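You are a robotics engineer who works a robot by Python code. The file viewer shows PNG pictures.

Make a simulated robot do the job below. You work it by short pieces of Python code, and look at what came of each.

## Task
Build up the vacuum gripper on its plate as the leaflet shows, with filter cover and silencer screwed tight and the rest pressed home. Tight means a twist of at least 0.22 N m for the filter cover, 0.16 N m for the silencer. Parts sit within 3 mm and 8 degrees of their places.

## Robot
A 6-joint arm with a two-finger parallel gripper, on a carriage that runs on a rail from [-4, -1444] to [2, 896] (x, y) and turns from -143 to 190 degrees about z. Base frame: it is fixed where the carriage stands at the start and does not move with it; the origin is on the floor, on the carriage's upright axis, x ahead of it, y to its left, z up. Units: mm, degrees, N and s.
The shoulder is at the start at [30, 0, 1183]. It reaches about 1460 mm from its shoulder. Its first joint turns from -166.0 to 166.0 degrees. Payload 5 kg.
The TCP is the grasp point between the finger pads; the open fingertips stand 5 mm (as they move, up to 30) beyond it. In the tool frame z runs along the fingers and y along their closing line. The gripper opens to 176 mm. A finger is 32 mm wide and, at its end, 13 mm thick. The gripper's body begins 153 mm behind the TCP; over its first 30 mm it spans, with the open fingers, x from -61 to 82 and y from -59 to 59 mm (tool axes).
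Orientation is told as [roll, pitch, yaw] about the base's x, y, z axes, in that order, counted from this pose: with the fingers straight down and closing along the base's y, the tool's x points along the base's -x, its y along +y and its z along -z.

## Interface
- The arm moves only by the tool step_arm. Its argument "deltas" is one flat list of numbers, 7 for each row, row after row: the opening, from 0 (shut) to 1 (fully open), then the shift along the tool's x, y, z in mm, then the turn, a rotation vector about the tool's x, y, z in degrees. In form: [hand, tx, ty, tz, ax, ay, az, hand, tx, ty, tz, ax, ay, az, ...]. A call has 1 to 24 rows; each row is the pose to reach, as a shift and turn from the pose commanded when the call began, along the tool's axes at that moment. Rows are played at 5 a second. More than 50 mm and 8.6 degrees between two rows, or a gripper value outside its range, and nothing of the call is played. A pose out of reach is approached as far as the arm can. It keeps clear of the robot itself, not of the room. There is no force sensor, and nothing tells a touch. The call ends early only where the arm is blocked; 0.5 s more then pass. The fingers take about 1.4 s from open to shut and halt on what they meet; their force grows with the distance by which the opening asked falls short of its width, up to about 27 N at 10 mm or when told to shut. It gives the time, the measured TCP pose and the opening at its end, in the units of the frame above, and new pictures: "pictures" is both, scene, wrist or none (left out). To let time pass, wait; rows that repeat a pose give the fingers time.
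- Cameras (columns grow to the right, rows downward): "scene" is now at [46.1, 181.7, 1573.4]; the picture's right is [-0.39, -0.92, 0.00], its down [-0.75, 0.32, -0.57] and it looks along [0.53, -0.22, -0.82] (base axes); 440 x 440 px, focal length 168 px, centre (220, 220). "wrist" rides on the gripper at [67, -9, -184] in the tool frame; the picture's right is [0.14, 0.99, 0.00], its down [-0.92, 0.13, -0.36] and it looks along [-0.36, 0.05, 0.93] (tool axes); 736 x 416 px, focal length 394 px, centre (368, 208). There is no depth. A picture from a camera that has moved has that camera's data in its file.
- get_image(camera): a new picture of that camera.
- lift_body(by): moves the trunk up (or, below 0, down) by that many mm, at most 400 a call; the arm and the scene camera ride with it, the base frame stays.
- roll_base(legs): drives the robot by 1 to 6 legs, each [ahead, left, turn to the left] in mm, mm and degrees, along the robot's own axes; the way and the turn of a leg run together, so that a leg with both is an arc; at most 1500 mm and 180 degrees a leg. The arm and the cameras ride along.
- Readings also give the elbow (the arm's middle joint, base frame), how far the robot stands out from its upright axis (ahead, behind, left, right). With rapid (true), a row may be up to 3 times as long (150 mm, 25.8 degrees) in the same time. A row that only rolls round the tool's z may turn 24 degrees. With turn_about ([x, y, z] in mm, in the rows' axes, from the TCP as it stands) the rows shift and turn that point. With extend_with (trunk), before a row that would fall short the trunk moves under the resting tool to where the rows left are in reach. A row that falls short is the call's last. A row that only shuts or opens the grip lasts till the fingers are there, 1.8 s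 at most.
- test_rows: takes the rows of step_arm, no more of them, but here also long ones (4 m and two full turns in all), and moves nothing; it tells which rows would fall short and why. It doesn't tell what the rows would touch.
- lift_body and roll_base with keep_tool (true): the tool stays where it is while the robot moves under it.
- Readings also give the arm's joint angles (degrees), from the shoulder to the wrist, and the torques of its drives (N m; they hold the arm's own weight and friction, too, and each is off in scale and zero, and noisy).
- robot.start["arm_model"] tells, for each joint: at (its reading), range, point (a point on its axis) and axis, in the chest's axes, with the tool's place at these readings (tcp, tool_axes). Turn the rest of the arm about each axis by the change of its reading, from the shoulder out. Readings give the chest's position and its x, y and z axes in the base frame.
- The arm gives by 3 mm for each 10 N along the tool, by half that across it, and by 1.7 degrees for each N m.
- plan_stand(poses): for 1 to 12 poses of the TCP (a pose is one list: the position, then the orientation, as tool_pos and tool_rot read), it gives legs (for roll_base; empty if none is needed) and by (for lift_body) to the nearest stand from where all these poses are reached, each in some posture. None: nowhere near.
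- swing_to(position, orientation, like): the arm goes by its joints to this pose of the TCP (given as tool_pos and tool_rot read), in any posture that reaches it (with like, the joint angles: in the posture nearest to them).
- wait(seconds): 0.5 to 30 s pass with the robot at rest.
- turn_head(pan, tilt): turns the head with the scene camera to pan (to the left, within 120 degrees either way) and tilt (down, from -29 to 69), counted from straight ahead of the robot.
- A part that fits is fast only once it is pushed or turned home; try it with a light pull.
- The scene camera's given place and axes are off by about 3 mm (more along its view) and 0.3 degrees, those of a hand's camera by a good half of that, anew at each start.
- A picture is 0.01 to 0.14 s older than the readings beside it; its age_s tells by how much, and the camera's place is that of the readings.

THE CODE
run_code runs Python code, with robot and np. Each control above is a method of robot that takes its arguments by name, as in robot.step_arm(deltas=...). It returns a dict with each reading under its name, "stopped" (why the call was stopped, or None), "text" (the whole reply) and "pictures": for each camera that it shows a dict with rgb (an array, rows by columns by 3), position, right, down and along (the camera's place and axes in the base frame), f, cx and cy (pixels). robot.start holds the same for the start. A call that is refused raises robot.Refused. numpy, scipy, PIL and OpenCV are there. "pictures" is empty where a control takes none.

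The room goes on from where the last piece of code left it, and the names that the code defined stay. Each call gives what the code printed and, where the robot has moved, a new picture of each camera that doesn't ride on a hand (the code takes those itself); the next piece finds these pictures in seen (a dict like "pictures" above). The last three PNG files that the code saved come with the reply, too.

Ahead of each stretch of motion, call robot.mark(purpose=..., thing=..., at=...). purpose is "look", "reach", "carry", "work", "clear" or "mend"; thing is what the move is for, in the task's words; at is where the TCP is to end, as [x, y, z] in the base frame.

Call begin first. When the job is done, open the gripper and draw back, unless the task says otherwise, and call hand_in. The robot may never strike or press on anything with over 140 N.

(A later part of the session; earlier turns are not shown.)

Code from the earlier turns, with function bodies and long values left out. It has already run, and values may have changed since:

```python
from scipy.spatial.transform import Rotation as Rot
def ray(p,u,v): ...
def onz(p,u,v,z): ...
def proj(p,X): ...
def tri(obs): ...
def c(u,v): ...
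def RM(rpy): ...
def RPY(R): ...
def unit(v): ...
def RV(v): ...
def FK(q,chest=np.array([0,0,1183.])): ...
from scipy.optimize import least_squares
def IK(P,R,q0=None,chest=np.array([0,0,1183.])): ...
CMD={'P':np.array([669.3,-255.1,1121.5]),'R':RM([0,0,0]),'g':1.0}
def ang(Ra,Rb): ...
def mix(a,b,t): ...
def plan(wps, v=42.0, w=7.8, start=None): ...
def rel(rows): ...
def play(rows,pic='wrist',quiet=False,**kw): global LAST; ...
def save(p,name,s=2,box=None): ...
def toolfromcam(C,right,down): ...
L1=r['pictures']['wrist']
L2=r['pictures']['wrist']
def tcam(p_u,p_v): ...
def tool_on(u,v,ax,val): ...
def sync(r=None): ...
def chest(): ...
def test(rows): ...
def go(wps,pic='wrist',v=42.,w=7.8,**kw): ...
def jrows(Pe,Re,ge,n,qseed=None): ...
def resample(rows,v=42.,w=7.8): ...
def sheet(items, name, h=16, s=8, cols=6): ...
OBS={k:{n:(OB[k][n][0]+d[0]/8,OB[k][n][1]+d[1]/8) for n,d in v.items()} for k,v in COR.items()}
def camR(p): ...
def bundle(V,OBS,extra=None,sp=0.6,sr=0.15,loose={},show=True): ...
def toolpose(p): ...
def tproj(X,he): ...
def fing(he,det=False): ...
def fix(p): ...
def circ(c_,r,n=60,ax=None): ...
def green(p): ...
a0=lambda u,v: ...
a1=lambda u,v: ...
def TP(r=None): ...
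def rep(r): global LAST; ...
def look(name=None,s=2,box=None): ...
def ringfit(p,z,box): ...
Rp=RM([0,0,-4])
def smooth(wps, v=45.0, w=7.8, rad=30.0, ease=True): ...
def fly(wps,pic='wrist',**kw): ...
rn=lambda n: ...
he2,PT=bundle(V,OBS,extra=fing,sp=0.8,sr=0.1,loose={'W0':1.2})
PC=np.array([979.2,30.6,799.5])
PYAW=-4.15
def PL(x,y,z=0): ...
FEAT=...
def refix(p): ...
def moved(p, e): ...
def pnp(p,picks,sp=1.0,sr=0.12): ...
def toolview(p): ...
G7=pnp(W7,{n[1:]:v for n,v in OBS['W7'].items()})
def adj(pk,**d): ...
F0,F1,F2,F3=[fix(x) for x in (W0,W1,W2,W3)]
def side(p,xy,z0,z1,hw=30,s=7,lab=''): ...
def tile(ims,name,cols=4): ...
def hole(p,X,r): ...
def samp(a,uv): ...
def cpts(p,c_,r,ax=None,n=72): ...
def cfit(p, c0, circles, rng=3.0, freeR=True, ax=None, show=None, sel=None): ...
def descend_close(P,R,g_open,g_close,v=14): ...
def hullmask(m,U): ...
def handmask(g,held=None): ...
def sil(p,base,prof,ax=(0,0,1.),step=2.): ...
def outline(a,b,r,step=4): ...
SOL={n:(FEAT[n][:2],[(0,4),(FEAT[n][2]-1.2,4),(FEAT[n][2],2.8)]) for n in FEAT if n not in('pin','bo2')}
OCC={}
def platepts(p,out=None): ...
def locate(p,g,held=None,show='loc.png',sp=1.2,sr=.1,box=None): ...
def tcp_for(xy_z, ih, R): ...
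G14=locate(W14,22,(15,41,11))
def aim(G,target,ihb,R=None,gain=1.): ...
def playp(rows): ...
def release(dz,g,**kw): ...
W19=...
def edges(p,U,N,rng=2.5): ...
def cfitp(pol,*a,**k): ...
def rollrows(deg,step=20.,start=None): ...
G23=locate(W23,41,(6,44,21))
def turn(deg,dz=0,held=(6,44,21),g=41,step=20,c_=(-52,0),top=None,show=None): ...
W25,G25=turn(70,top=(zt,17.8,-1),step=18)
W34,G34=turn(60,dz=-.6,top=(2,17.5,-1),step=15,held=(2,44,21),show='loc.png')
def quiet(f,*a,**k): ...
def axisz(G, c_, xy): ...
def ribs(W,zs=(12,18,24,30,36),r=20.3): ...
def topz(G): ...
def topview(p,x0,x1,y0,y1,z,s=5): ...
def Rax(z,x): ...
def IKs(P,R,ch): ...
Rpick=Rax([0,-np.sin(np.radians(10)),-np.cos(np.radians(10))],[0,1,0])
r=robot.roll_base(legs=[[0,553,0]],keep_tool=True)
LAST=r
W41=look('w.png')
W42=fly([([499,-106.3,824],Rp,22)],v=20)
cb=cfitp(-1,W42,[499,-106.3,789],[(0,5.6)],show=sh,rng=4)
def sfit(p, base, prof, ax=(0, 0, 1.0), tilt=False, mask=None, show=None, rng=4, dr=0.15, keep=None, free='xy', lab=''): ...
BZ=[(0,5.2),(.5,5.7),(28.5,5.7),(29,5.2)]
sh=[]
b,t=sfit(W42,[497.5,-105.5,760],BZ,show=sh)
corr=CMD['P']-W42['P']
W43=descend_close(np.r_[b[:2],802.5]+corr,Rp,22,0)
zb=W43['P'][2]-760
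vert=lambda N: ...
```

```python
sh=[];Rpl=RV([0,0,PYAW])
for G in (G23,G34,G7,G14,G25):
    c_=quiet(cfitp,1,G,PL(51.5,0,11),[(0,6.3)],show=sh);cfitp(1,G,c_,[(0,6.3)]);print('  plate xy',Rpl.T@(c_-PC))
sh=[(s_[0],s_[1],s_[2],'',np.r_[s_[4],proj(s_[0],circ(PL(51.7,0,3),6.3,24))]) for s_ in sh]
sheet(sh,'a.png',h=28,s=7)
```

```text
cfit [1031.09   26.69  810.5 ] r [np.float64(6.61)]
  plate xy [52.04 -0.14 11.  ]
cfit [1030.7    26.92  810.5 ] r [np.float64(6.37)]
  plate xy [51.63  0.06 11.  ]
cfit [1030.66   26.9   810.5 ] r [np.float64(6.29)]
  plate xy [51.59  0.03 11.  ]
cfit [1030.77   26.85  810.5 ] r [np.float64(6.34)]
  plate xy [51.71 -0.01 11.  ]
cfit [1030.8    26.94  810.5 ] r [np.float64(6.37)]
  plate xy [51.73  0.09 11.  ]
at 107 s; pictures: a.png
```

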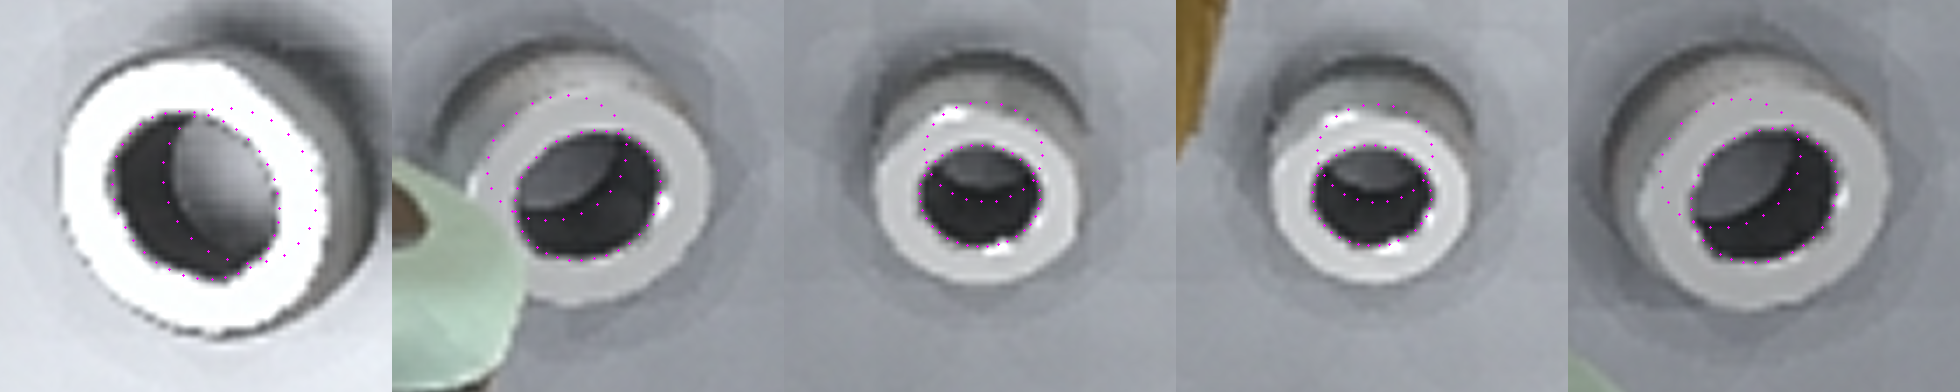

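```python
BO=np.array([1.3,0,0.]);FEAT['bo2']=(51.8,0,11)
def mkpic(raw):
    p=fix(raw);p['P'],p['R']=toolpose(raw);p['P']=p['P']+BO;p['position']=p['position']+BO;return p
def playp(rows,**k): return mkpic(play(rows,**k)['pictures']['wrist'])
def fly(wps,**kw):
    rows=smooth(wps,**kw)
    if not test(rows): raise RuntimeError('not in reach')
    return playp(rows)
def descend_close(P,R,g_open,g_close,v=14):
    rows=smooth([(P,R,g_open)],v=v);rows+=[(np.array(P,float),R,g_close/176)]
    assert test(rows);return playp(rows)
_loc=locate
def locate(p,g,held=None,show=None,**k):
    q=quiet(_loc,p,g,held,show=None,**k);q=_loc(q,g,held,show=show,**k);print('   shift from reading',q['P']-p['P']);return q
SOL['bo2']=((51.8,0),[(0,11),(10,11),(11,10.2)])
CMD['P']=CMD['P']+BO
ihb=np.array([-.15,-.1,43.])
robot.mark(purpose='carry',thing='bronze insert',at=PL(51.8,0,43).tolist())
hov=tcp_for(PL(51.8,0,15),ihb,Rp)+[0.3,0.3,1]
W44=fly([(CMD['P']+[0,0,60],Rp),([820,-5,918],Rp),(hov+[-10,0,58],Rp),(hov,Rp)],rad=25)
G44=locate(W44,12,(14,43,6),show='loc.png');sh=[]
bi,ti=sfit(toolview(W44),ihb,BZ,ax=(0,0,-1),show=sh,keep=vert,tilt=True);sheet(sh,'a.png',h=30,s=10);_=aim(G44,PL(51.8,0,11),bi)
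```

```text
t 111.7 pos [1032.07   26.31  858.08] rpy [ 0.07 -0.15 -3.95] err [ 1.05 -0.96 -0.42]  | read [1031.1, 25.8, 858.0] [0.2, 0.0, -3.8] grip 11.9 q [4.2, 69.3, 0.0, 62.3, 0.2, 48.5, -1.3] tq [0.78, -123.22, -1.24, -28.8, -0.2, -0.51, -0.02] 
locate [ 0.   -0.07 -0.03  0.06  0.01  0.03] n 172 mad 0.23 TCP [1030.92   26.37  857.43] rpy [ 0.19 -0.12 -3.83] corr [0.1  0.89 1.07]
   shift from reading [-2.45  0.07 -0.65]
sfit  base [-0.27 -0.13 43.  ] top [-0.31  0.05 14.  ] dr -0.02
part to target [-0.41  0.49 -3.93]
at 112 s; pictures: scene, loc.png, a.png
```

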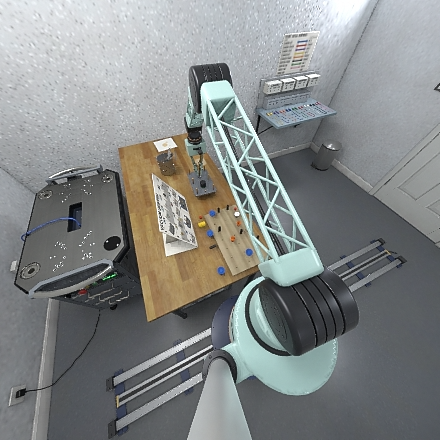

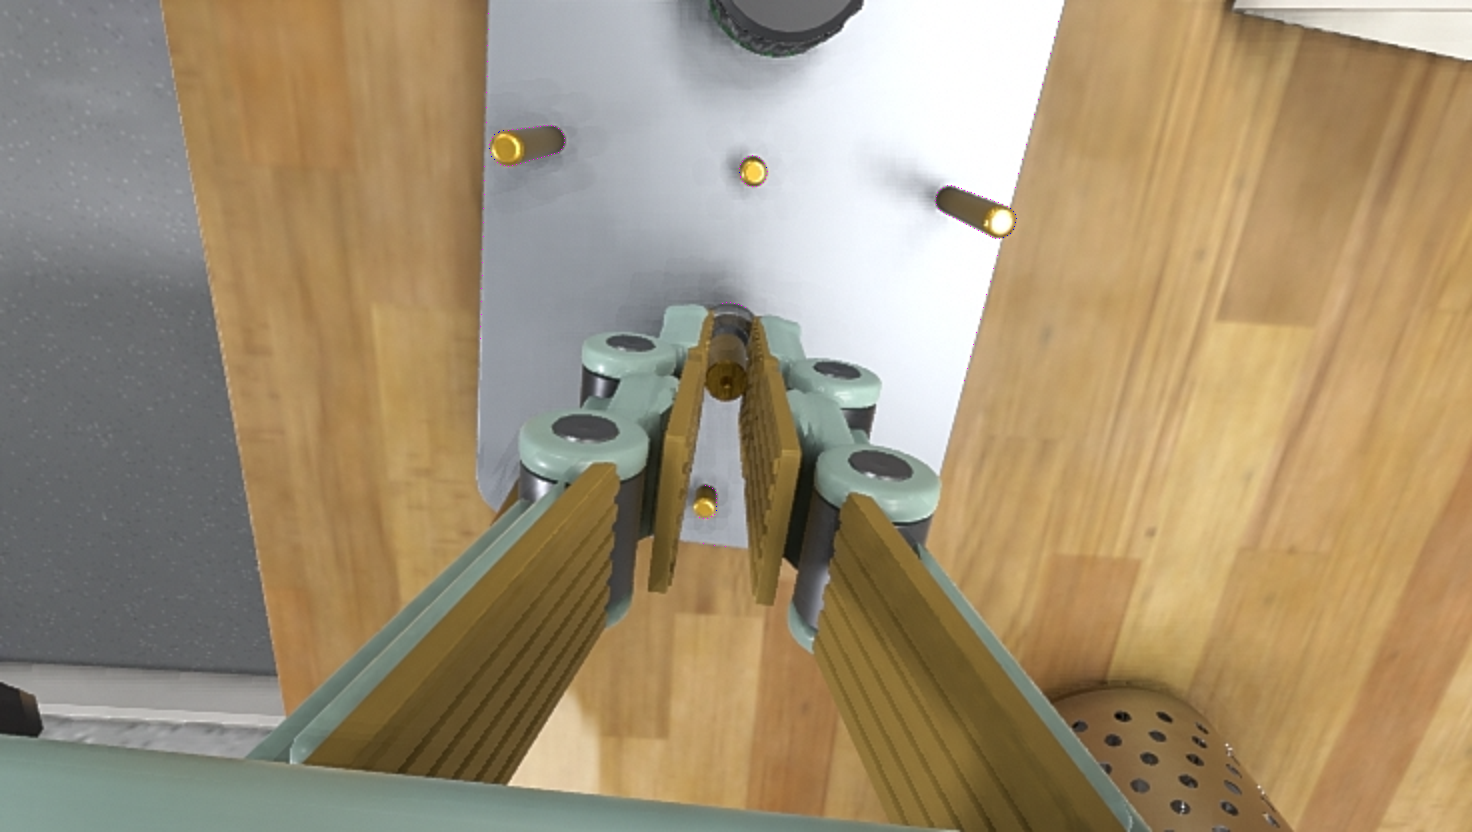

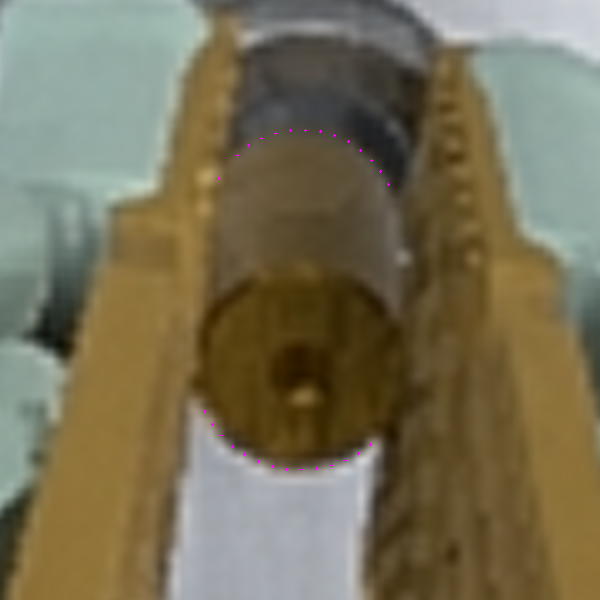

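```python
BO=np.zeros(3)
def insert(G,ihb,xy,z_entry,z_seat,g,held,enter=4.,over=5.,v=5.,R=None,name=None):
    c0=(CMD['P']-G['P'])[2]
    P1_=aim(G,PL(*xy,z_entry+1.0),ihb);rows=plan([(P1_,R,None,8),(P1_-[0,0,enter+1.],R,None,3)])
    W=playp(rows);G1=locate(W,g,held);load=c0-(CMD['P']-G1['P'])[2];print('entry: give %.2f mm'%load)
    if load>1.8 and z_entry-enter>z_seat+1: print('JAM?');return W,G1,False
    d=PL(*xy,z_seat)-(G1['P']+G1['R']@ihb);print('to seat',d)
    W=playp(plan([(CMD['P']+[0,0,d[2]+load-over],R,None,v)]));G2=locate(W,g,held)
    d=PL(*xy,z_seat)-(G2['P']+G2['R']@ihb);print('seat: left',d,'give %.2f'%(c0-(CMD['P']-G2['P'])[2]))
    return W,G2,True
robot.mark(purpose='work',thing='bronze insert',at=PL(51.8,0,43).tolist())
W45,G45,ok=insert(G44,bi,(51.8,0),11,0,12,(14,43,6));sh=[]
_=sfit(toolview(W45),ihb,BZ,ax=(0,0,-1),show=sh,keep=vert,tilt=True);sheet(sh,'a.png',h=30,s=10)
```

```text
part to target [-0.41  0.49 -2.93]
t 112.6 pos [1030.11   26.19  850.72] rpy [ 0.4  -0.05 -3.85] err [-0.5  -1.55  0.15]  | read [1030.4, 27.2, 851.5] [0.3, -0.1, -3.8] grip 11.9 q [4.2, 69.7, 0.0, 62.5, 0.4, 47.8, -1.5] tq [2.19, -122.53, -1.21, -27.93, -0.65, 0.26, -0.05] 
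locate [-0.02 -0.02 -0.06  0.05 -0.04  0.02] n 190 mad 0.20 TCP [1029.98   26.47  849.5 ] rpy [ 0.5  -0.14 -3.77] corr [0.63 1.28 1.07]
   shift from reading [-0.13  0.27 -1.22]
entry: give 0.00 mm
to seat [ 0.5   0.16 -7.  ]
t 113.4 pos [1030.01   26.05  841.08] rpy [ 0.25 -0.12 -3.81] err [-0.6  -1.7   2.51]  | read [1031.8, 25.2, 842.8] [0.3, -0.1, -3.8] grip 11.9 q [4.2, 70.3, 0.0, 62.2, 0.4, 47.4, -1.5] tq [2.08, -109.19, -1.3, -24.06, -0.81, 0.55, 0.0] 
locate [-0.   -0.03 -0.03  0.04 -0.01  0.  ] n 184 mad 0.18 TCP [1030.15   26.38  841.4 ] rpy [ 0.34 -0.13 -3.8 ] corr [ 0.46  1.37 -2.83]
   shift from reading [0.14 0.33 0.32]
seat: left [0.34 0.36 1.1 ] give 3.90
sfit  base [ 0.71  0.05 43.  ] top [-0.29  0.01 14.02] dr 0.07
at 113 s; pictures: scene, a.png
```

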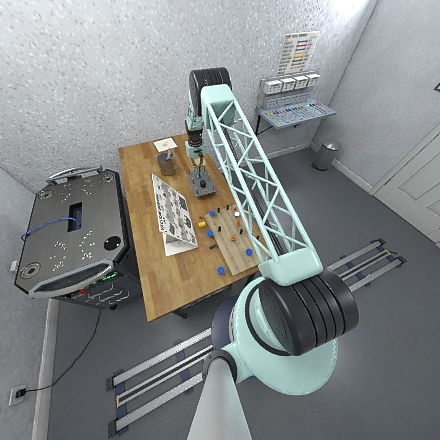

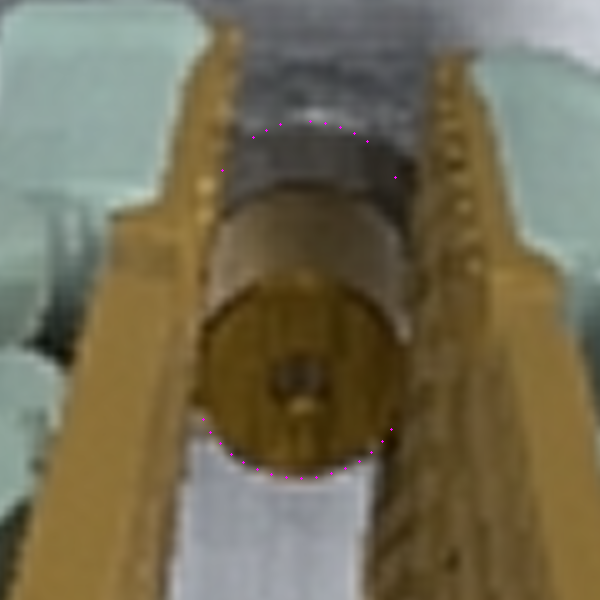

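```python
FL1,FL2=fix(L1),fix(L2)
lp=lambda u,v:(736-u/2.5,416-v/2.5)
LP=[tri([(FL1,*lp(*a)),(FL2,*lp(*b))]) for a,b in (((970,848),(1543,852)),((820,931),(1393,934)),((1121,767),(1693,768)),((674,148),(1250,148)),((838,270),(1411,270)))]
for x in LP: print(x)
Xl=np.array([x[0] for x in LP]);Lc2=Xl.mean(0);Ln2=np.linalg.svd(Xl-Lc2)[2][2];Ln2*=np.sign(Ln2[2]);print(Lc2,Ln2)
def handpts(g):
    h=g/2;P=[[x,s*y,z] for s in (-1,1) for x in (-17,17) for y,z in ((h,28),(h+13,28),(h+31,-14),(h+34,-64))]
    P+=[[x,y,z] for x in (-61,82) for y in (-59,59) for z in (-153,-183)]+[[x,y,z] for x in (-65,100) for y in (-62,62) for z in (-183,-260)]+[[x,y,-333] for x in (-60,60) for y in (-60,60)]
    return np.array(P,float)
def clear(rows):
    lm=1e9;zm=1e9
    for P,R,g in rows:
        X=P+handpts(g*176)@R.T;ins=(X[:,0]>495)&(X[:,0]<960)&(X[:,2]<1030)
        if ins.any(): lm=min(lm,((X[ins]-Lc2)@Ln2).min())
        on=(X[:,1]>-170);zm=min(zm,X[on,2].min() if on.any() else 1e9)
    return round(lm,1),round(zm,1)
SILc=np.array([638.5,163,764.])
Ppick=SILc-Rpick@[0,0,19]
print(Ppick,clear([(Ppick,Rpick,44/176)]))
SIL=[(0,15.5),(1,16),(39,16),(39.2,15),(42.5,15),(44,13.5)]
sh=[]
for p_ in (mkpic(W41['raw']),G23,F0):
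    sfit(p_,[638.5,137.5,764],SIL,ax=(0,1,0),tilt=True,show=sh,free='xy')
sheet(sh,'a.png',h=48,s=5)
```

```text
(array([836.12, 220.57, 789.87]), [0.16478134338205977, 0.1647813433818705])
(array([787.44, 213.13, 767.19]), [0.10634387364495239, 0.10634387364505815])
(array([884.77, 227.78, 812.7 ]), [0.24507662689312132, 0.245076626893])
(array([756.56, 339.79, 982.87]), [0.6703125415760928, 0.6703125415760195])
(array([805.67, 316.11, 948.96]), [0.7371154811899702, 0.7371154811903363])
[814.11 263.47 860.32] [-0.1  -0.86  0.5 ]
[638.5  166.3  782.71] (np.float64(24.8), np.float64(752.2))
sfit  base [637.15 136.   764.  ] top [637.29 179.99 763.59] dr -0.25
sfit  base [636.27 137.04 764.  ] top [634.7  180.98 762.35] dr -0.93
sfit  base [637.91 136.58 764.  ] top [637.98 180.58 763.73] dr -0.20
at 113 s; pictures: a.png
```

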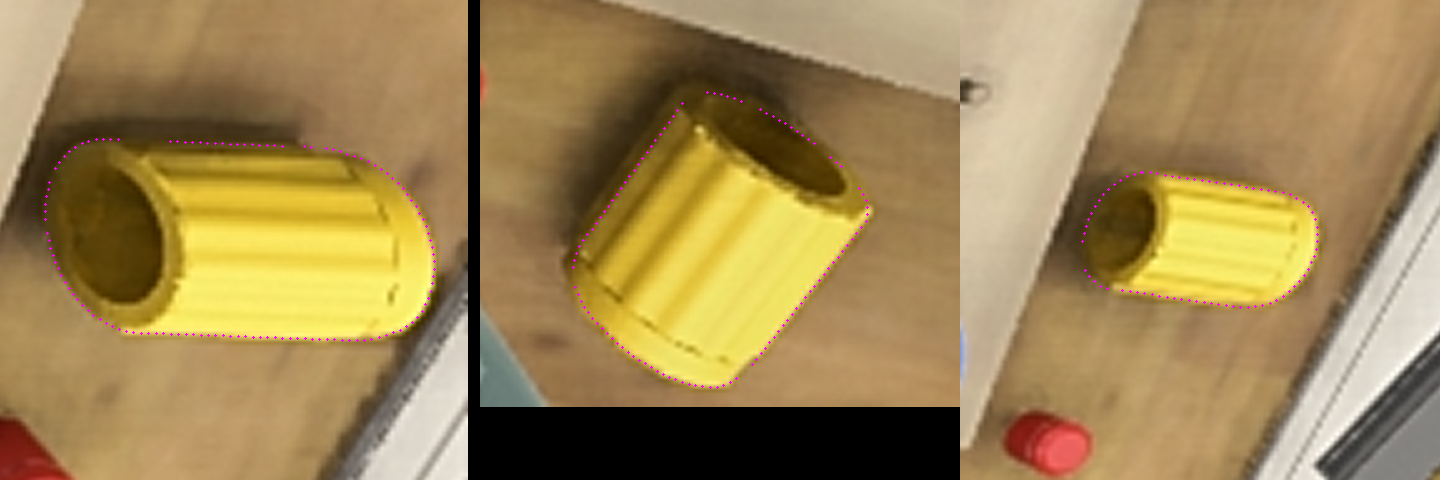

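```python
def jpath(qa,qb,Pa,Ra,Pb,Rb,ga,gb,n=40):
    ch=chest();Hd=RV([0,0,LAST['robot x, y, heading'][2]]);out=[]
    def fk(q):
        P,R=FK(q,np.zeros(3));return ch+Hd@P,Rot.from_matrix(Hd@R).as_matrix()
    (pa,ra),(pb,rb)=fk(qa),fk(qb);ea=Rot.from_matrix(Ra@ra.T).as_rotvec(degrees=True);eb=Rot.from_matrix(Rb@rb.T).as_rotvec(degrees=True)
    for t in np.linspace(0,1,n+1)[1:]:
        P,R=fk(qa+(qb-qa)*t);out.append((P+(Pa-pa)*(1-t)+(Pb-pb)*t,RV(ea*(1-t)+eb*t)@R,(ga+(gb-ga)*t)/176))
    return out
def IKb(P,R,seed):
    Hd=RV([0,0,LAST['robot x, y, heading'][2]]);q,ok=IK(Hd.T@(np.array(P,float)-chest()),Hd.T@R,q0=np.array(seed,float),chest=np.zeros(3));assert ok,q;return q
def resample(rows,v=42.,w=7.8,start=None):
    pts=[start or (CMD['P'],CMD['R'],CMD['g'])]+rows
    s=np.r_[0,np.cumsum([max(np.linalg.norm(b[0]-a[0])/v,ang(a[1],b[1])/w,1e-4) for a,b in zip(pts,pts[1:])])]
    n=int(np.ceil(s[-1]+.9));wt=np.ones(n);wt[0]=.6;wt[-1]=.5;out=[]
    for t in np.cumsum(wt)/wt.sum()*s[-1]:
        i=max(0,min(np.searchsorted(s,t-1e-9)-1,len(pts)-2));out.append(mix(pts[i],pts[i+1],(t-s[i])/(s[i+1]-s[i])))
    return out
play(plan([(CMD['P']+[0,0,-2],None)]),None)
robot.mark(purpose='clear',thing='bronze insert',at=(CMD['P']+[0,0,70]).tolist())
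release(6,24)
OCC['bz']=((51.8,0),[(0,6),(29,6)])
SILc=np.array([637.5,162.5,764.]);Ppick=SILc-Rpick@[0,0,19];Ph=Ppick-Rpick@[0,0,50]+[0,0,1]
Pa=CMD['P']+[0,0,62];qa=IKb(Pa,Rp,LAST['joint angles']);Pb=Ph-Rpick@[0,0,45];qb=IKb(Pb,Rpick,[-9,59,0,122,92,-10,7]);print(qa,qb)
rows=resample([(Pa,Rp,28/176)]+jpath(qa,qb,Pa,Rp,Pb,Rpick,28,46)+[(Ph,Rpick,46/176)],v=42,w=7.5)
for x in rows: print(x[0],RPY(x[1]),clear([x]))
print(test(rows))
```

```text
t 113.8  | read [1031.7, 25.3, 842.8] [0.3, -0.1, -3.8] grip 11.9 q [4.2, 70.3, 0.0, 62.2, 0.4, 47.4, -1.4] tq [2.37, -105.04, -1.53, -22.94, -0.75, 0.19, -0.05] 
[ 3.97 66.27  0.   63.52  0.   50.21 -0.86] [-12.75  49.84   0.   124.15 129.24 -12.67 -27.9 ]
[1030.61   27.75  867.54] [ 0.  0. -4.] (np.float64(213.6), np.float64(839.5))
[1030.16   32.28  903.99] [ 0.51 -0.11 -4.22] (1000000000.0, np.float64(875.7))
[1026.04   73.43  899.43] [ 5.12 -1.   -6.42] (1000000000.0, np.float64(868.8))
[1021.63  114.73  896.96] [ 9.75 -1.79 -9.41] (1000000000.0, np.float64(864.1))
[1016.68  156.05  896.38] [ 14.4   -2.37 -13.39] (np.float64(228.1), np.float64(861.5))
[1010.41  196.82  897.37] [ 18.99  -2.62 -18.84] (np.float64(190.2), np.float64(860.7))
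[1002.18  230.36  898.77] [ 22.71  -2.41 -25.42] (np.float64(102.0), np.float64(860.7))
[990.98 252.91 899.  ] [ 25.02  -1.85 -32.53] (np.float64(39.4), np.float64(860.2))
[975.38 264.88 897.16] [ 25.86  -1.17 -39.9 ] (np.float64(-14.3), np.float64(858.0))
[954.22 267.71 893.17] [ 25.32  -0.61 -47.27] (np.float64(-23.8), np.float64(854.0))
[926.85 263.4  887.64] [ 23.6   -0.39 -54.47] (np.float64(-38.5), np.float64(848.8))
[893.17 254.   881.55] [ 20.95  -0.64 -61.38] (np.float64(-28.6), np.float64(843.4))
[854.4  241.62 876.03] [ 17.69  -1.4  -67.78] (np.float64(-15.2), np.float64(838.7))
[814.93 228.98 872.29] [ 14.34  -2.53 -73.15] (np.float64(-0.7), np.float64(836.0))
[775.17 216.86 870.35] [ 11.02  -3.92 -77.78] (np.float64(14.4), np.float64(835.2))
[735.13 205.53 870.19] [  7.73  -5.52 -81.86] (np.float64(29.7), np.float64(836.2))
[694.85 195.2  871.93] [  4.5   -7.28 -85.47] (np.float64(45.0), np.float64(839.3))
[654.44 185.91 875.39] [  1.32  -9.17 -88.72] (np.float64(60.4), np.float64(844.2))
[637.5  178.1  853.44] [  0. -10. -90.] (np.float64(49.8), np.float64(822.9))
[637.5  174.48 832.95] [  0. -10. -90.] (np.float64(42.7), np.float64(802.4))
True
at 115 s; pictures: scene
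```

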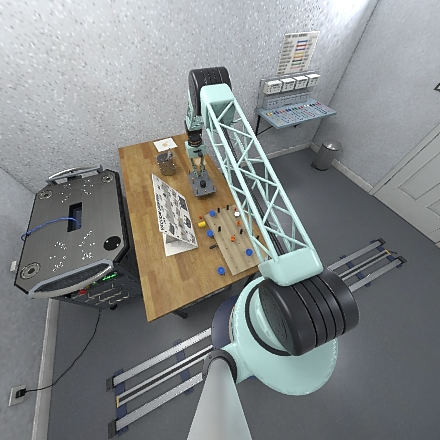

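```python
Rpick=RM([0,0,-90]);Ppick=SILc-Rpick@[0,0,19];Ph=Ppick+[0,0,45+1]
Rset=RV([0,0,-30])@RV([90,0,0])@Rpick
print(IKs([776,-128,774],Rset,chest()))
wps=[(CMD['P']+[0,0,60],Rp,28),([960,45,910],RM([0,0,-15]),35),([665,150,885],RM([0,0,-85]),46),(Ph,Rpick,46)]
rows=smooth(wps);print(clear(rows),clear([(Ppick,Rpick,46/176)]))
robot.mark(purpose='reach',thing='silencer',at=Ppick.tolist())
W46=fly(wps);save(W46,'w.png');sh=[]
b,t=sfit(W46,[637.5,136.5,764],SIL,ax=(0,1,0),tilt=True,show=sh,mask=handmask(46));sheet(sh,'a.png',h=55,s=5)
```

```text
[[42.0, 91.0, 0.0, 78.0, 78.0, 92.0, 11.0], [42.0, 91.0, 0.0, 78.0, -102.0, -92.0, -169.0]]
(np.float64(56.8), np.float64(801.0)) (np.float64(34.0), np.float64(755.0))
t 118.1 pos [637.82 161.27 829.09] rpy [  0.23  -0.04 -89.92] err [ 0.32 -1.23  0.09]  | read [637.1, 161.3, 830.5] [0.4, 0.0, -89.9] grip 45.2 q [-5.3, 53.6, 0.0, 124.9, 0.3, 1.2, 94.1] tq [1.06, -89.67, -1.26, -14.26, -0.31, -0.44, 0.04] 
sfit  base [638.94 136.47 764.  ] top [638.89 180.44 765.65] dr -0.12
at 118 s; pictures: scene, w.png, a.png
```

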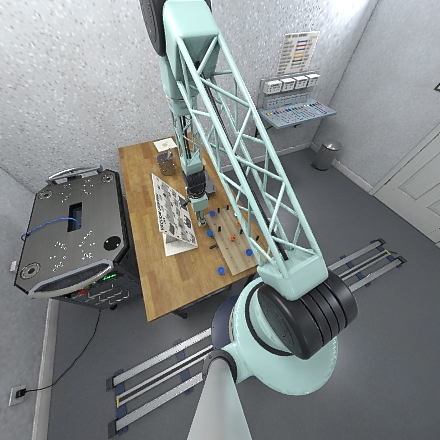

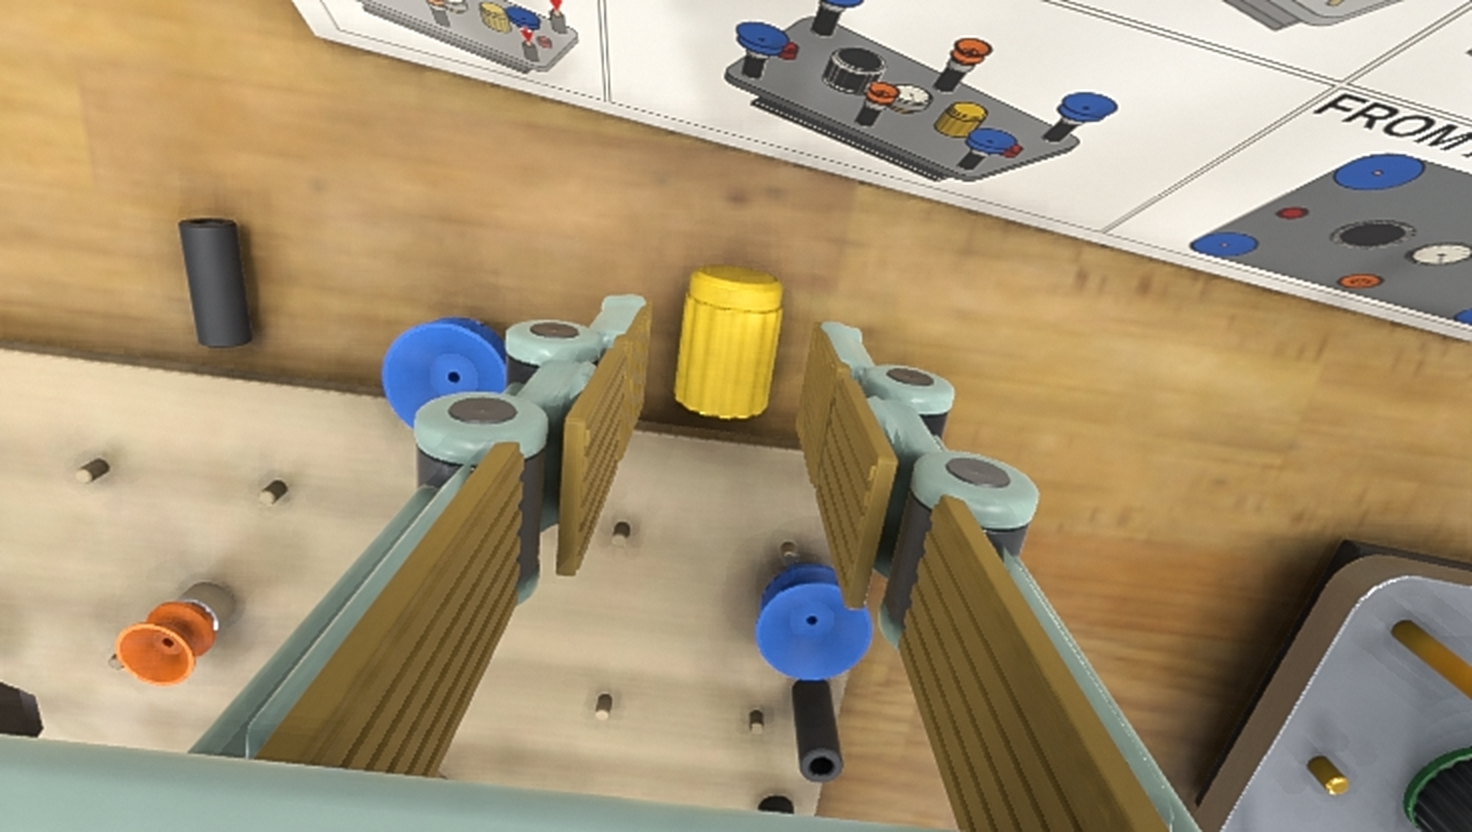

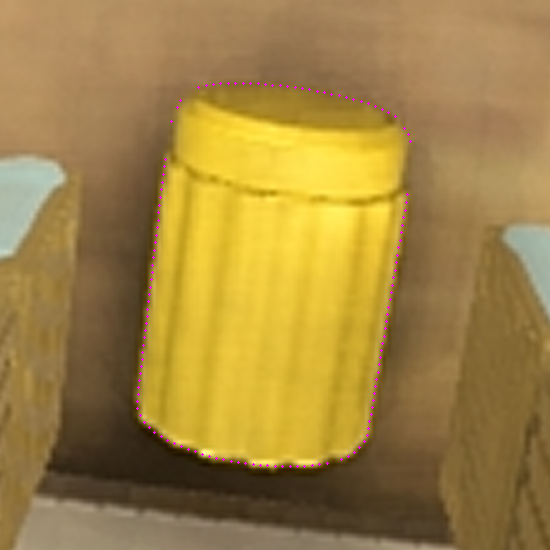

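```python
corr=CMD['P']-W46['P'];corr[2]=.5
W47=descend_close(np.array([638.6,163.5,782])+corr,Rpick,44,18);sh=[]
zax=W47['P'][2]-764
bi,ti=sfit(toolview(W47),[-27,0,zax],SIL,ax=(1,0,0),show=sh,keep=vert);sheet(sh,'a.png',h=60,s=5)
STAND=np.array([785,-120,748.])
Pset=STAND-Rset@np.array([bi[0],0,zax]);print(Pset)
wps=[(CMD['P']+[0,0,90],Rpick),([700,90,900],RM([0,0,-95])),(Pset+[0,0,110],Rset),(Pset+[0,0,8],Rset)]
rows=smooth(wps,w=7.5)
q=LAST['joint angles']
for x in rows: q=IKb(x[0],x[1],q);print(x[0],RPY(x[1]),clear([x]),q.round())
print(test(rows))
```

```text
t 120.1 pos [637.11 163.74 783.35] rpy [ -0.1   -0.05 -89.88] err [-1.17 -0.98  0.85]  | read [636.6, 162.3, 784.7] [-0.2, 0.0, -89.9] grip 30.7 q [-5.5, 58.0, 0.0, 123.2, 0.4, -1.1, 94.1] tq [0.71, -91.93, -1.32, -13.3, -0.15, -0.52, -0.07] 
sfit  base [-27.53  -0.01  19.35] top [16.47 -0.01 19.35] dr -0.53
[ 775.33 -136.75  775.53]
[638.28 164.73 809.13] [  0.   0. -90.] (np.float64(46.3), np.float64(781.1)) [ -6.  56.   0. 124.   0.   0.  95.]
[639.07 163.77 853.42] [  0.     0.   -90.06] (np.float64(69.1), np.float64(825.4)) [ -6.  51.   0. 125.   0.   4.  95.]
[658.75 139.95 881.62] [  0.     0.   -91.66] (np.float64(102.2), np.float64(853.6)) [ -3.  49.   0. 123.   0.   8.  94.]
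[685.8  106.85 893.56] [  0.05   0.22 -93.88] (np.float64(134.6), np.float64(865.5)) [ -0.  49.   0. 120.   1.  11.  92.]
[703.86  75.92 898.38] [  1.3    6.15 -96.18] (np.float64(161.1), np.float64(868.2)) [  5.  49.   0. 118.  28.  13.  62.]
[711.22  56.22 897.85] [  2.63  13.24 -97.63] (np.float64(175.0), np.float64(865.7)) [ 10.  49.   0. 118.  52.  17.  36.]
[717.23  38.12 896.69] [  3.84  20.37 -98.84] (np.float64(187.8), np.float64(863.2)) [ 15.  51.   0. 117.  64.  23.  21.]
[723.24  20.03 895.54] [  4.96  27.53 -99.96] (np.float64(201.2), np.float64(861.3)) [ 20.  53.   0. 116.  69.  30.  14.]
[729.26   1.93 894.38] [   5.99   34.71 -100.99] (np.float64(215.1), np.float64(859.9)) [ 24.  55.   0. 114.  72.  37.  10.]
[735.27 -16.17 893.23] [   6.96   41.9  -101.96] (np.float64(229.7), np.float64(859.2)) [ 28.  58.   0. 111.  73.  45.   8.]
[741.28 -34.27 892.07] [   7.87   49.1  -102.87] (np.float64(244.8), np.float64(859.1)) [ 31.  61.   0. 109.  73.  52.   7.]
[747.29 -52.37 890.92] [   8.74   56.31 -103.74] (np.float64(260.5), np.float64(859.6)) [ 34.  64.   0. 105.  73.  59.   6.]
[753.31 -70.47 889.76] [   9.58   63.53 -104.58] (np.float64(274.6), np.float64(860.6)) [ 36.  68.   0. 102.  73.  67.   7.]
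[759.32 -88.57 888.61] [  10.4    70.75 -105.4 ] (np.float64(287.1), np.float64(862.2)) [39. 71.  0. 98. 74. 74.  7.]
[ 765.33 -106.66  887.45] [  11.19   77.98 -106.19] (np.float64(300.2), np.float64(864.2)) [40. 75.  0. 94. 75. 81.  9.]
[ 771.34 -124.76  882.48] [  11.98   85.21 -106.98] (np.float64(312.0), np.float64(862.9)) [41. 79.  0. 89. 76. 88. 10.]
solution.py:74: UserWarning: Gimbal lock detected. Setting third angle to zero since it is not possible to uniquely determine all angles.
[ 775.33 -136.75  850.11] [120.  90.   0.] (np.float64(305.8), np.float64(833.1)) [42. 84.  0. 84. 77. 93. 11.]
[ 775.33 -136.75  805.73] [120.  90.   0.] (np.float64(283.8), np.float64(788.7)) [42. 88.  0. 80. 77. 93. 11.]
[ 775.33 -136.75  783.53] [120.  90.   0.] (np.float64(272.8), np.float64(766.5)) [42. 90.  0. 78. 77. 93. 12.]
True
at 120 s; pictures: scene, a.png
```

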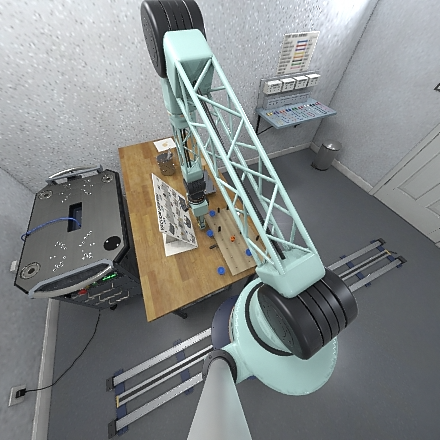

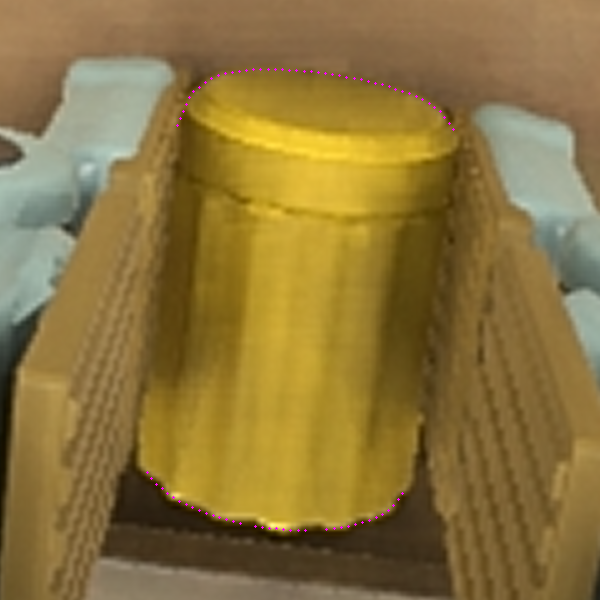

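```python
import warnings;warnings.filterwarnings('ignore')
robot.mark(purpose='carry',thing='silencer',at=Pset.tolist())
rows+=plan([(Pset+[0,0,2.5],Rset)],start=rows[-1])
W48=playp(rows);save(W48,'w.png');print(W48['R'].round(3),W48['P'])
```

```text
t 125.0 pos [ 774.14 -137.92  778.52] rpy [ -13.54   89.88 -133.56] err [-1.19 -1.16  0.49]  | read [774.6, -138.5, 779.3] [-59.4, 89.8, -179.3] grip 30.7 q [42.3, 90.7, 0.0, 77.4, 77.2, 92.6, 11.7] tq [0.45, -109.78, -1.21, -17.27, 0.37, 2.52, -0.02] 
[[ 0.    0.87  0.5 ]
 [ 0.   -0.5   0.87]
 [ 1.   -0.   -0.  ]] [ 774.14 -137.92  778.52]
at 125 s; pictures: scene, w.png
```

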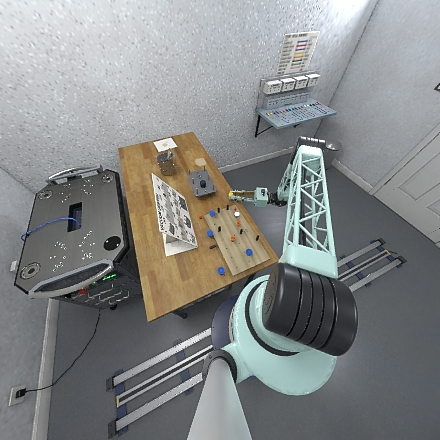

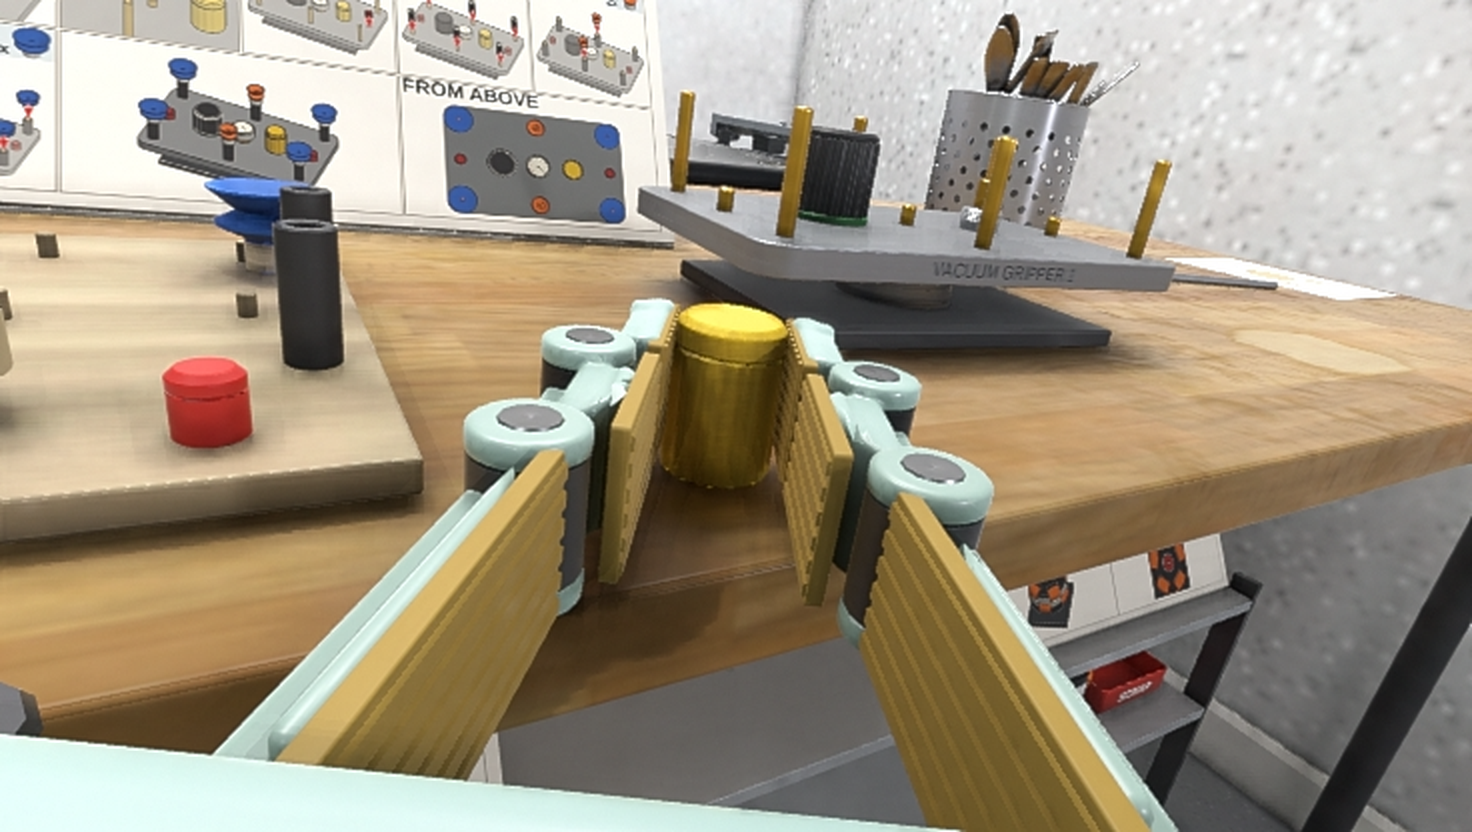

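```python
print('board corner top/bottom',axisz(W48,onz(W48,420/2,460/2,760),[705,-118.6,0]),axisz(W48,onz(W48,422/2,491/2,748),[705,-118.6,0]))
sh=[];b2_,t2_=sfit(toolview(W48),bi,SIL,ax=(1,0,0),show=sh,keep=vert)
print('mouth z',(W48['P']+W48['R']@b2_))
print(tri([(W48,421/2,491/2),(F2,455/2,467/2)]),tri([(W48,420/2,460/2),(F1,*OBS['W1']['FR'])]))
save(W48,'a.png',s=8,box=(310,35,520,135))
```

```text
board corner top/bottom (np.float64(760.250590243445), -0.7334892777582773) (np.float64(751.9713562409356), -0.365567576579398)
sfit  base [-27.39  -0.    19.35] top [16.61 -0.   19.35] dr -0.33
mouth z [ 783.77 -121.2   751.09]
(array([ 707.75, -111.88,  752.06]), [4.031591335911905, 4.031591335911935]) (array([ 704.11, -120.79,  761.45]), [0.23552754972014545, 0.23552754972021878])
at 125 s; pictures: a.png
```

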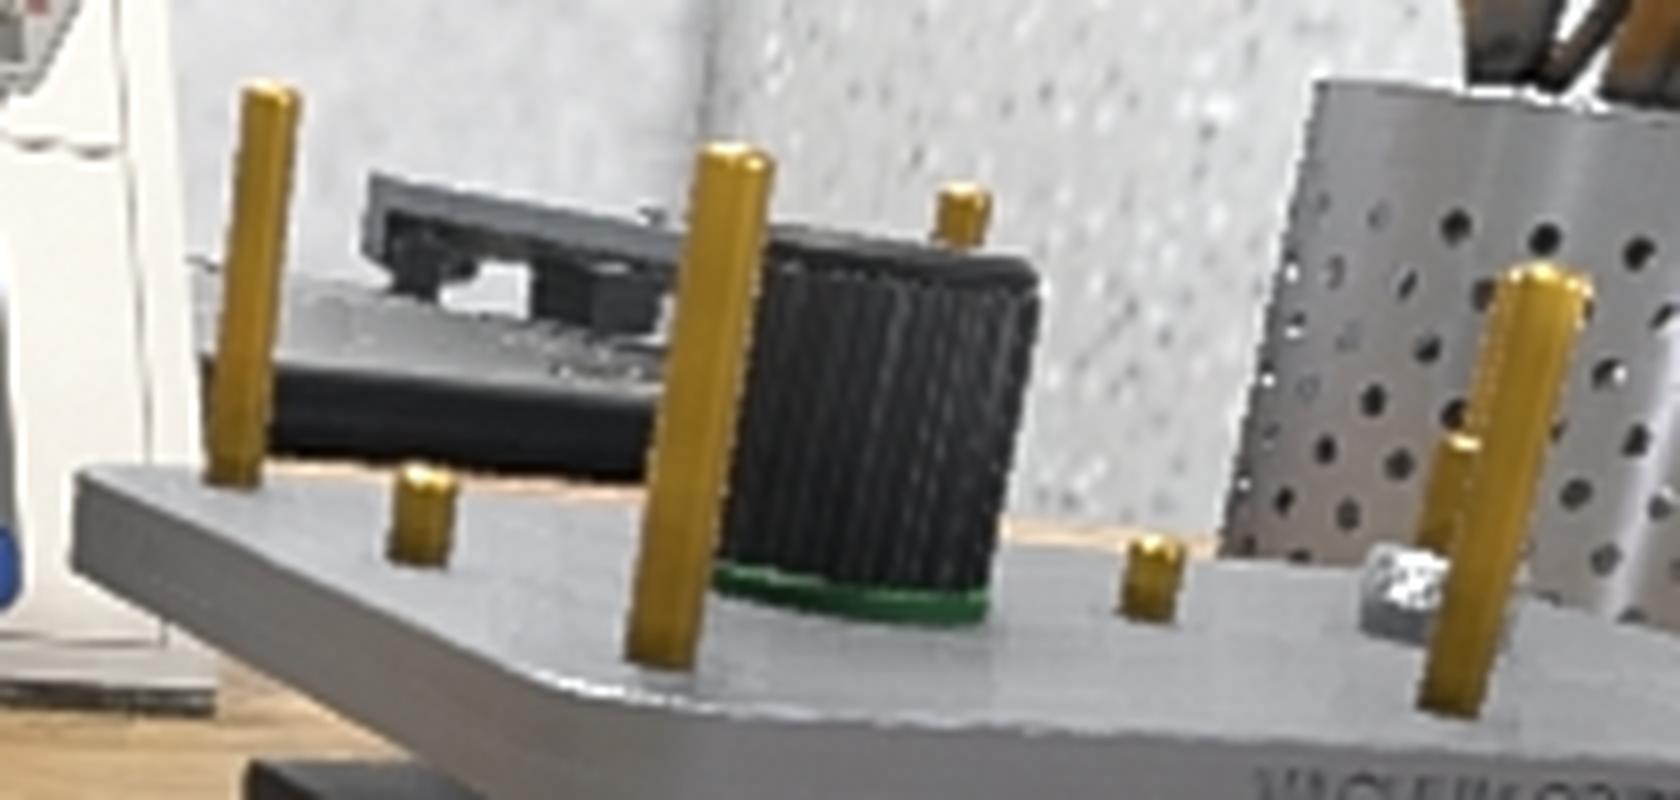

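```python
W49=playp(plan([(CMD['P']+[0,0,-3.2],None,None,1.7)]));b2_,t2_=sfit(toolview(W49),bi,SIL,ax=(1,0,0),keep=vert);save(W49,'a.png',s=5,box=(270,130,460,300))
```

```text
t 125.6 pos [ 773.71 -137.16  776.62] rpy [-95.93  89.87 144.09] err [-1.61 -0.41  1.79]  | read [774.2, -138.1, 777.3] [-157.1, 89.9, 82.8] grip 30.7 q [42.3, 91.0, 0.0, 77.0, 77.2, 92.8, 11.7] tq [0.71, -106.51, -1.31, -17.46, 0.12, 1.27, -0.06] 
sfit  base [-27.35   0.01  19.35] top [16.65  0.01 19.35] dr -0.38
at 126 s; pictures: scene, a.png
```

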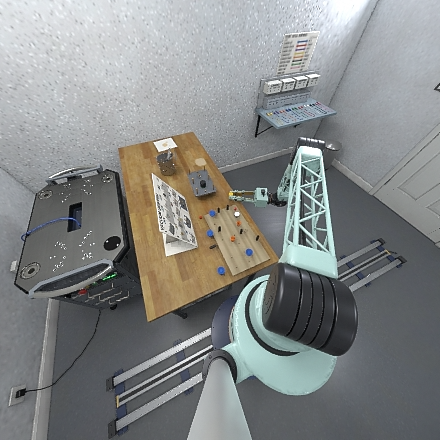

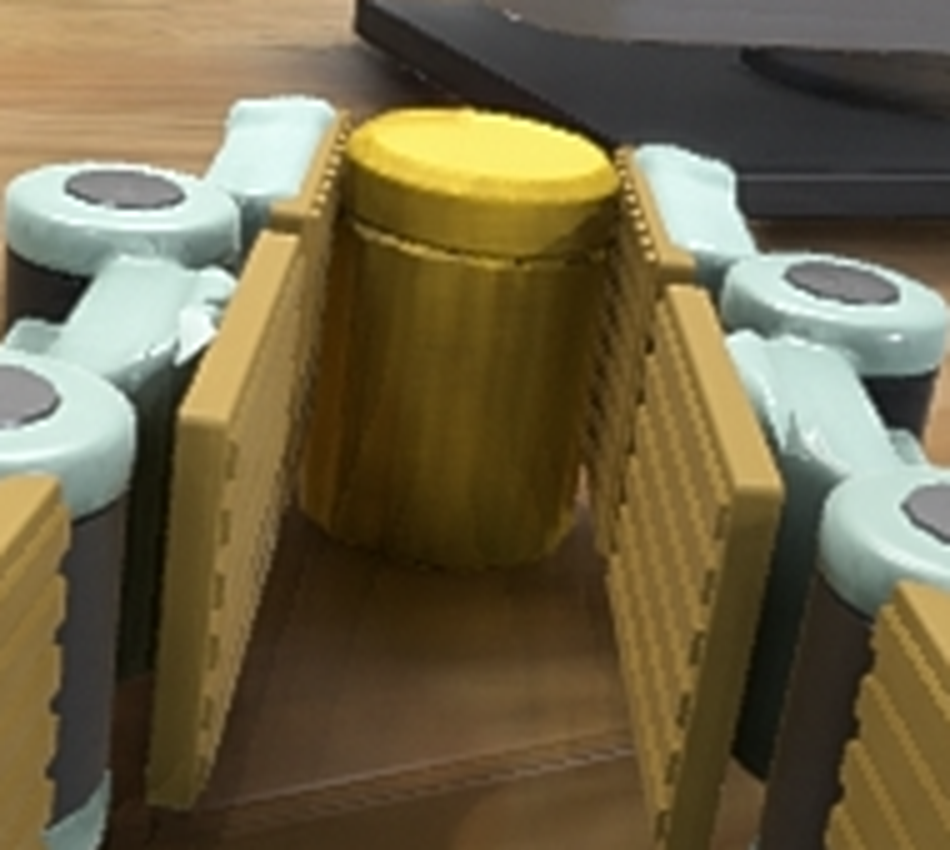

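```python
SP=W49['P']+W49['R']@b2_;print(SP)
robot.mark(purpose='reach',thing='silencer',at=[SP[0],SP[1],800])
play(plan([(CMD['P']+[0,0,.5],None,46)]),None,quiet=True)
Rv=RM([0,0,-30])
wps=[(CMD['P']+[0,0,62],Rset,46),([SP[0],SP[1],842],Rv,46)]
rows=smooth(wps,w=8.2,rad=15)
q=LAST['joint angles']
for x in rows: q=IKb(x[0],x[1],q);print(x[0],clear([x]),q.round())
assert test(rows) and min(clear([x])[1] for x in rows[2:])>800
W50=playp(rows);sh=[];b,t=sfit(W50,[SP[0],SP[1],749],SIL,show=sh,mask=handmask(46));sheet(sh,'a.png',h=50,s=6)
```

```text
[ 783.34 -120.37  749.28]
[ 775.33 -136.75  801.63] (np.float64(276.9), np.float64(784.6)) [42. 89.  0. 80. 77. 93. 11.]
[ 775.61 -136.18  828.99] (np.float64(290.3), np.float64(809.3)) [42. 85.  0. 81. 75. 91. 11.]
[ 776.14 -135.09  833.08] (np.float64(292.7), np.float64(808.6)) [41. 83.  0. 80. 70. 88.  9.]
[ 776.67 -134.    835.29] (np.float64(294.9), np.float64(806.4)) [40. 81.  0. 80. 66. 85.  7.]
[ 777.21 -132.91  836.89] (np.float64(297.5), np.float64(804.1)) [39. 79.  0. 79. 61. 81.  6.]
[ 777.74 -131.82  837.86] (np.float64(300.4), np.float64(801.8)) [38. 77.  0. 80. 57. 78.  4.]
[ 778.27 -130.73  838.69] (np.float64(303.3), np.float64(799.9)) [36. 75.  0. 80. 53. 74.  2.]
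[ 778.81 -129.64  839.18] (np.float64(301.1), np.float64(798.4)) [35. 73.  0. 81. 49. 70.  1.]
[ 779.34 -128.55  839.67] (np.float64(296.4), np.float64(797.7)) [33. 70.  0. 82. 45. 65. -1.]
[ 779.87 -127.46  839.98] (np.float64(292.0), np.float64(797.5)) [31. 68.  0. 84. 41. 60. -2.]
[ 780.41 -126.37  840.29] (np.float64(288.1), np.float64(798.1)) [29. 66.  0. 86. 37. 55. -3.]
[ 780.94 -125.28  840.6 ] (np.float64(284.6), np.float64(799.4)) [27. 64.  0. 88. 33. 49. -3.]
[ 781.47 -124.19  840.91] (np.float64(281.8), np.float64(801.5)) [25. 62.  0. 91. 28. 43. -3.]
[ 782.   -123.1   841.22] (np.float64(279.5), np.float64(804.3)) [22. 61.  0. 94. 23. 37. -1.]
[ 782.54 -122.01  841.53] (np.float64(277.9), np.float64(807.7)) [20. 59.  0. 96. 16. 31.  2.]
[ 783.07 -120.92  841.84] (np.float64(277.0), np.float64(811.8)) [18. 58.  0. 99.  7. 25.  8.]
[ 783.34 -120.37  842.  ] (np.float64(276.8), np.float64(814.0)) [ 16.  57.   0. 101.   0.  22.  13.]
Traceback (most recent call last):
  File "code78", line 10, in <module>
    assert test(rows) and min(clear([x])[1] for x in rows[2:])>800
           ^^^^^^^^^^^^^^^^^^^^^^^^^^^^^^^^^^^^^^^^^^^^^^^^^^^^^^^
AssertionError
at 126 s; pictures: scene
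```

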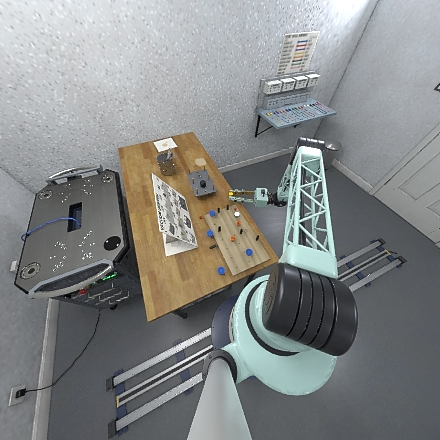

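```python
wps=[(CMD['P']+[0,0,76],Rset,46),([SP[0],SP[1],846],Rv,46)]
rows=smooth(wps,w=8.2,rad=15);print([clear([x])[1] for x in rows])
assert test(rows) and min(clear([x])[1] for x in rows[2:])>802
W50=playp(rows);sh=[];b,t=sfit(W50,[SP[0],SP[1],749],SIL,show=sh,mask=handmask(46));sheet(sh,'a.png',h=50,s=6)
```

```text
[np.float64(785.1), np.float64(822.8), np.float64(822.2), np.float64(819.5), np.float64(816.5), np.float64(813.3), np.float64(810.7), np.float64(808.4), np.float64(806.8), np.float64(805.9), np.float64(805.7), np.float64(806.3), np.float64(807.7), np.float64(809.8), np.float64(812.6), np.float64(816.1), np.float64(818.0)]
t 130.2 pos [ 782.06 -121.46  846.52] rpy [  0.12  -0.26 -30.07] err [-1.28 -1.09  0.52]  | read [782.5, -121.4, 847.7] [0.2, -0.2, -30.0] grip 46.5 q [16.6, 57.0, 0.0, 101.1, 0.3, 21.7, 12.3] tq [0.74, -102.05, -1.32, -21.82, -0.1, -0.46, -0.12] 
sfit  base [ 783.81 -121.3   749.  ] top [ 783.81 -121.3   793.  ] dr -0.36
at 130 s; pictures: scene, a.png
```

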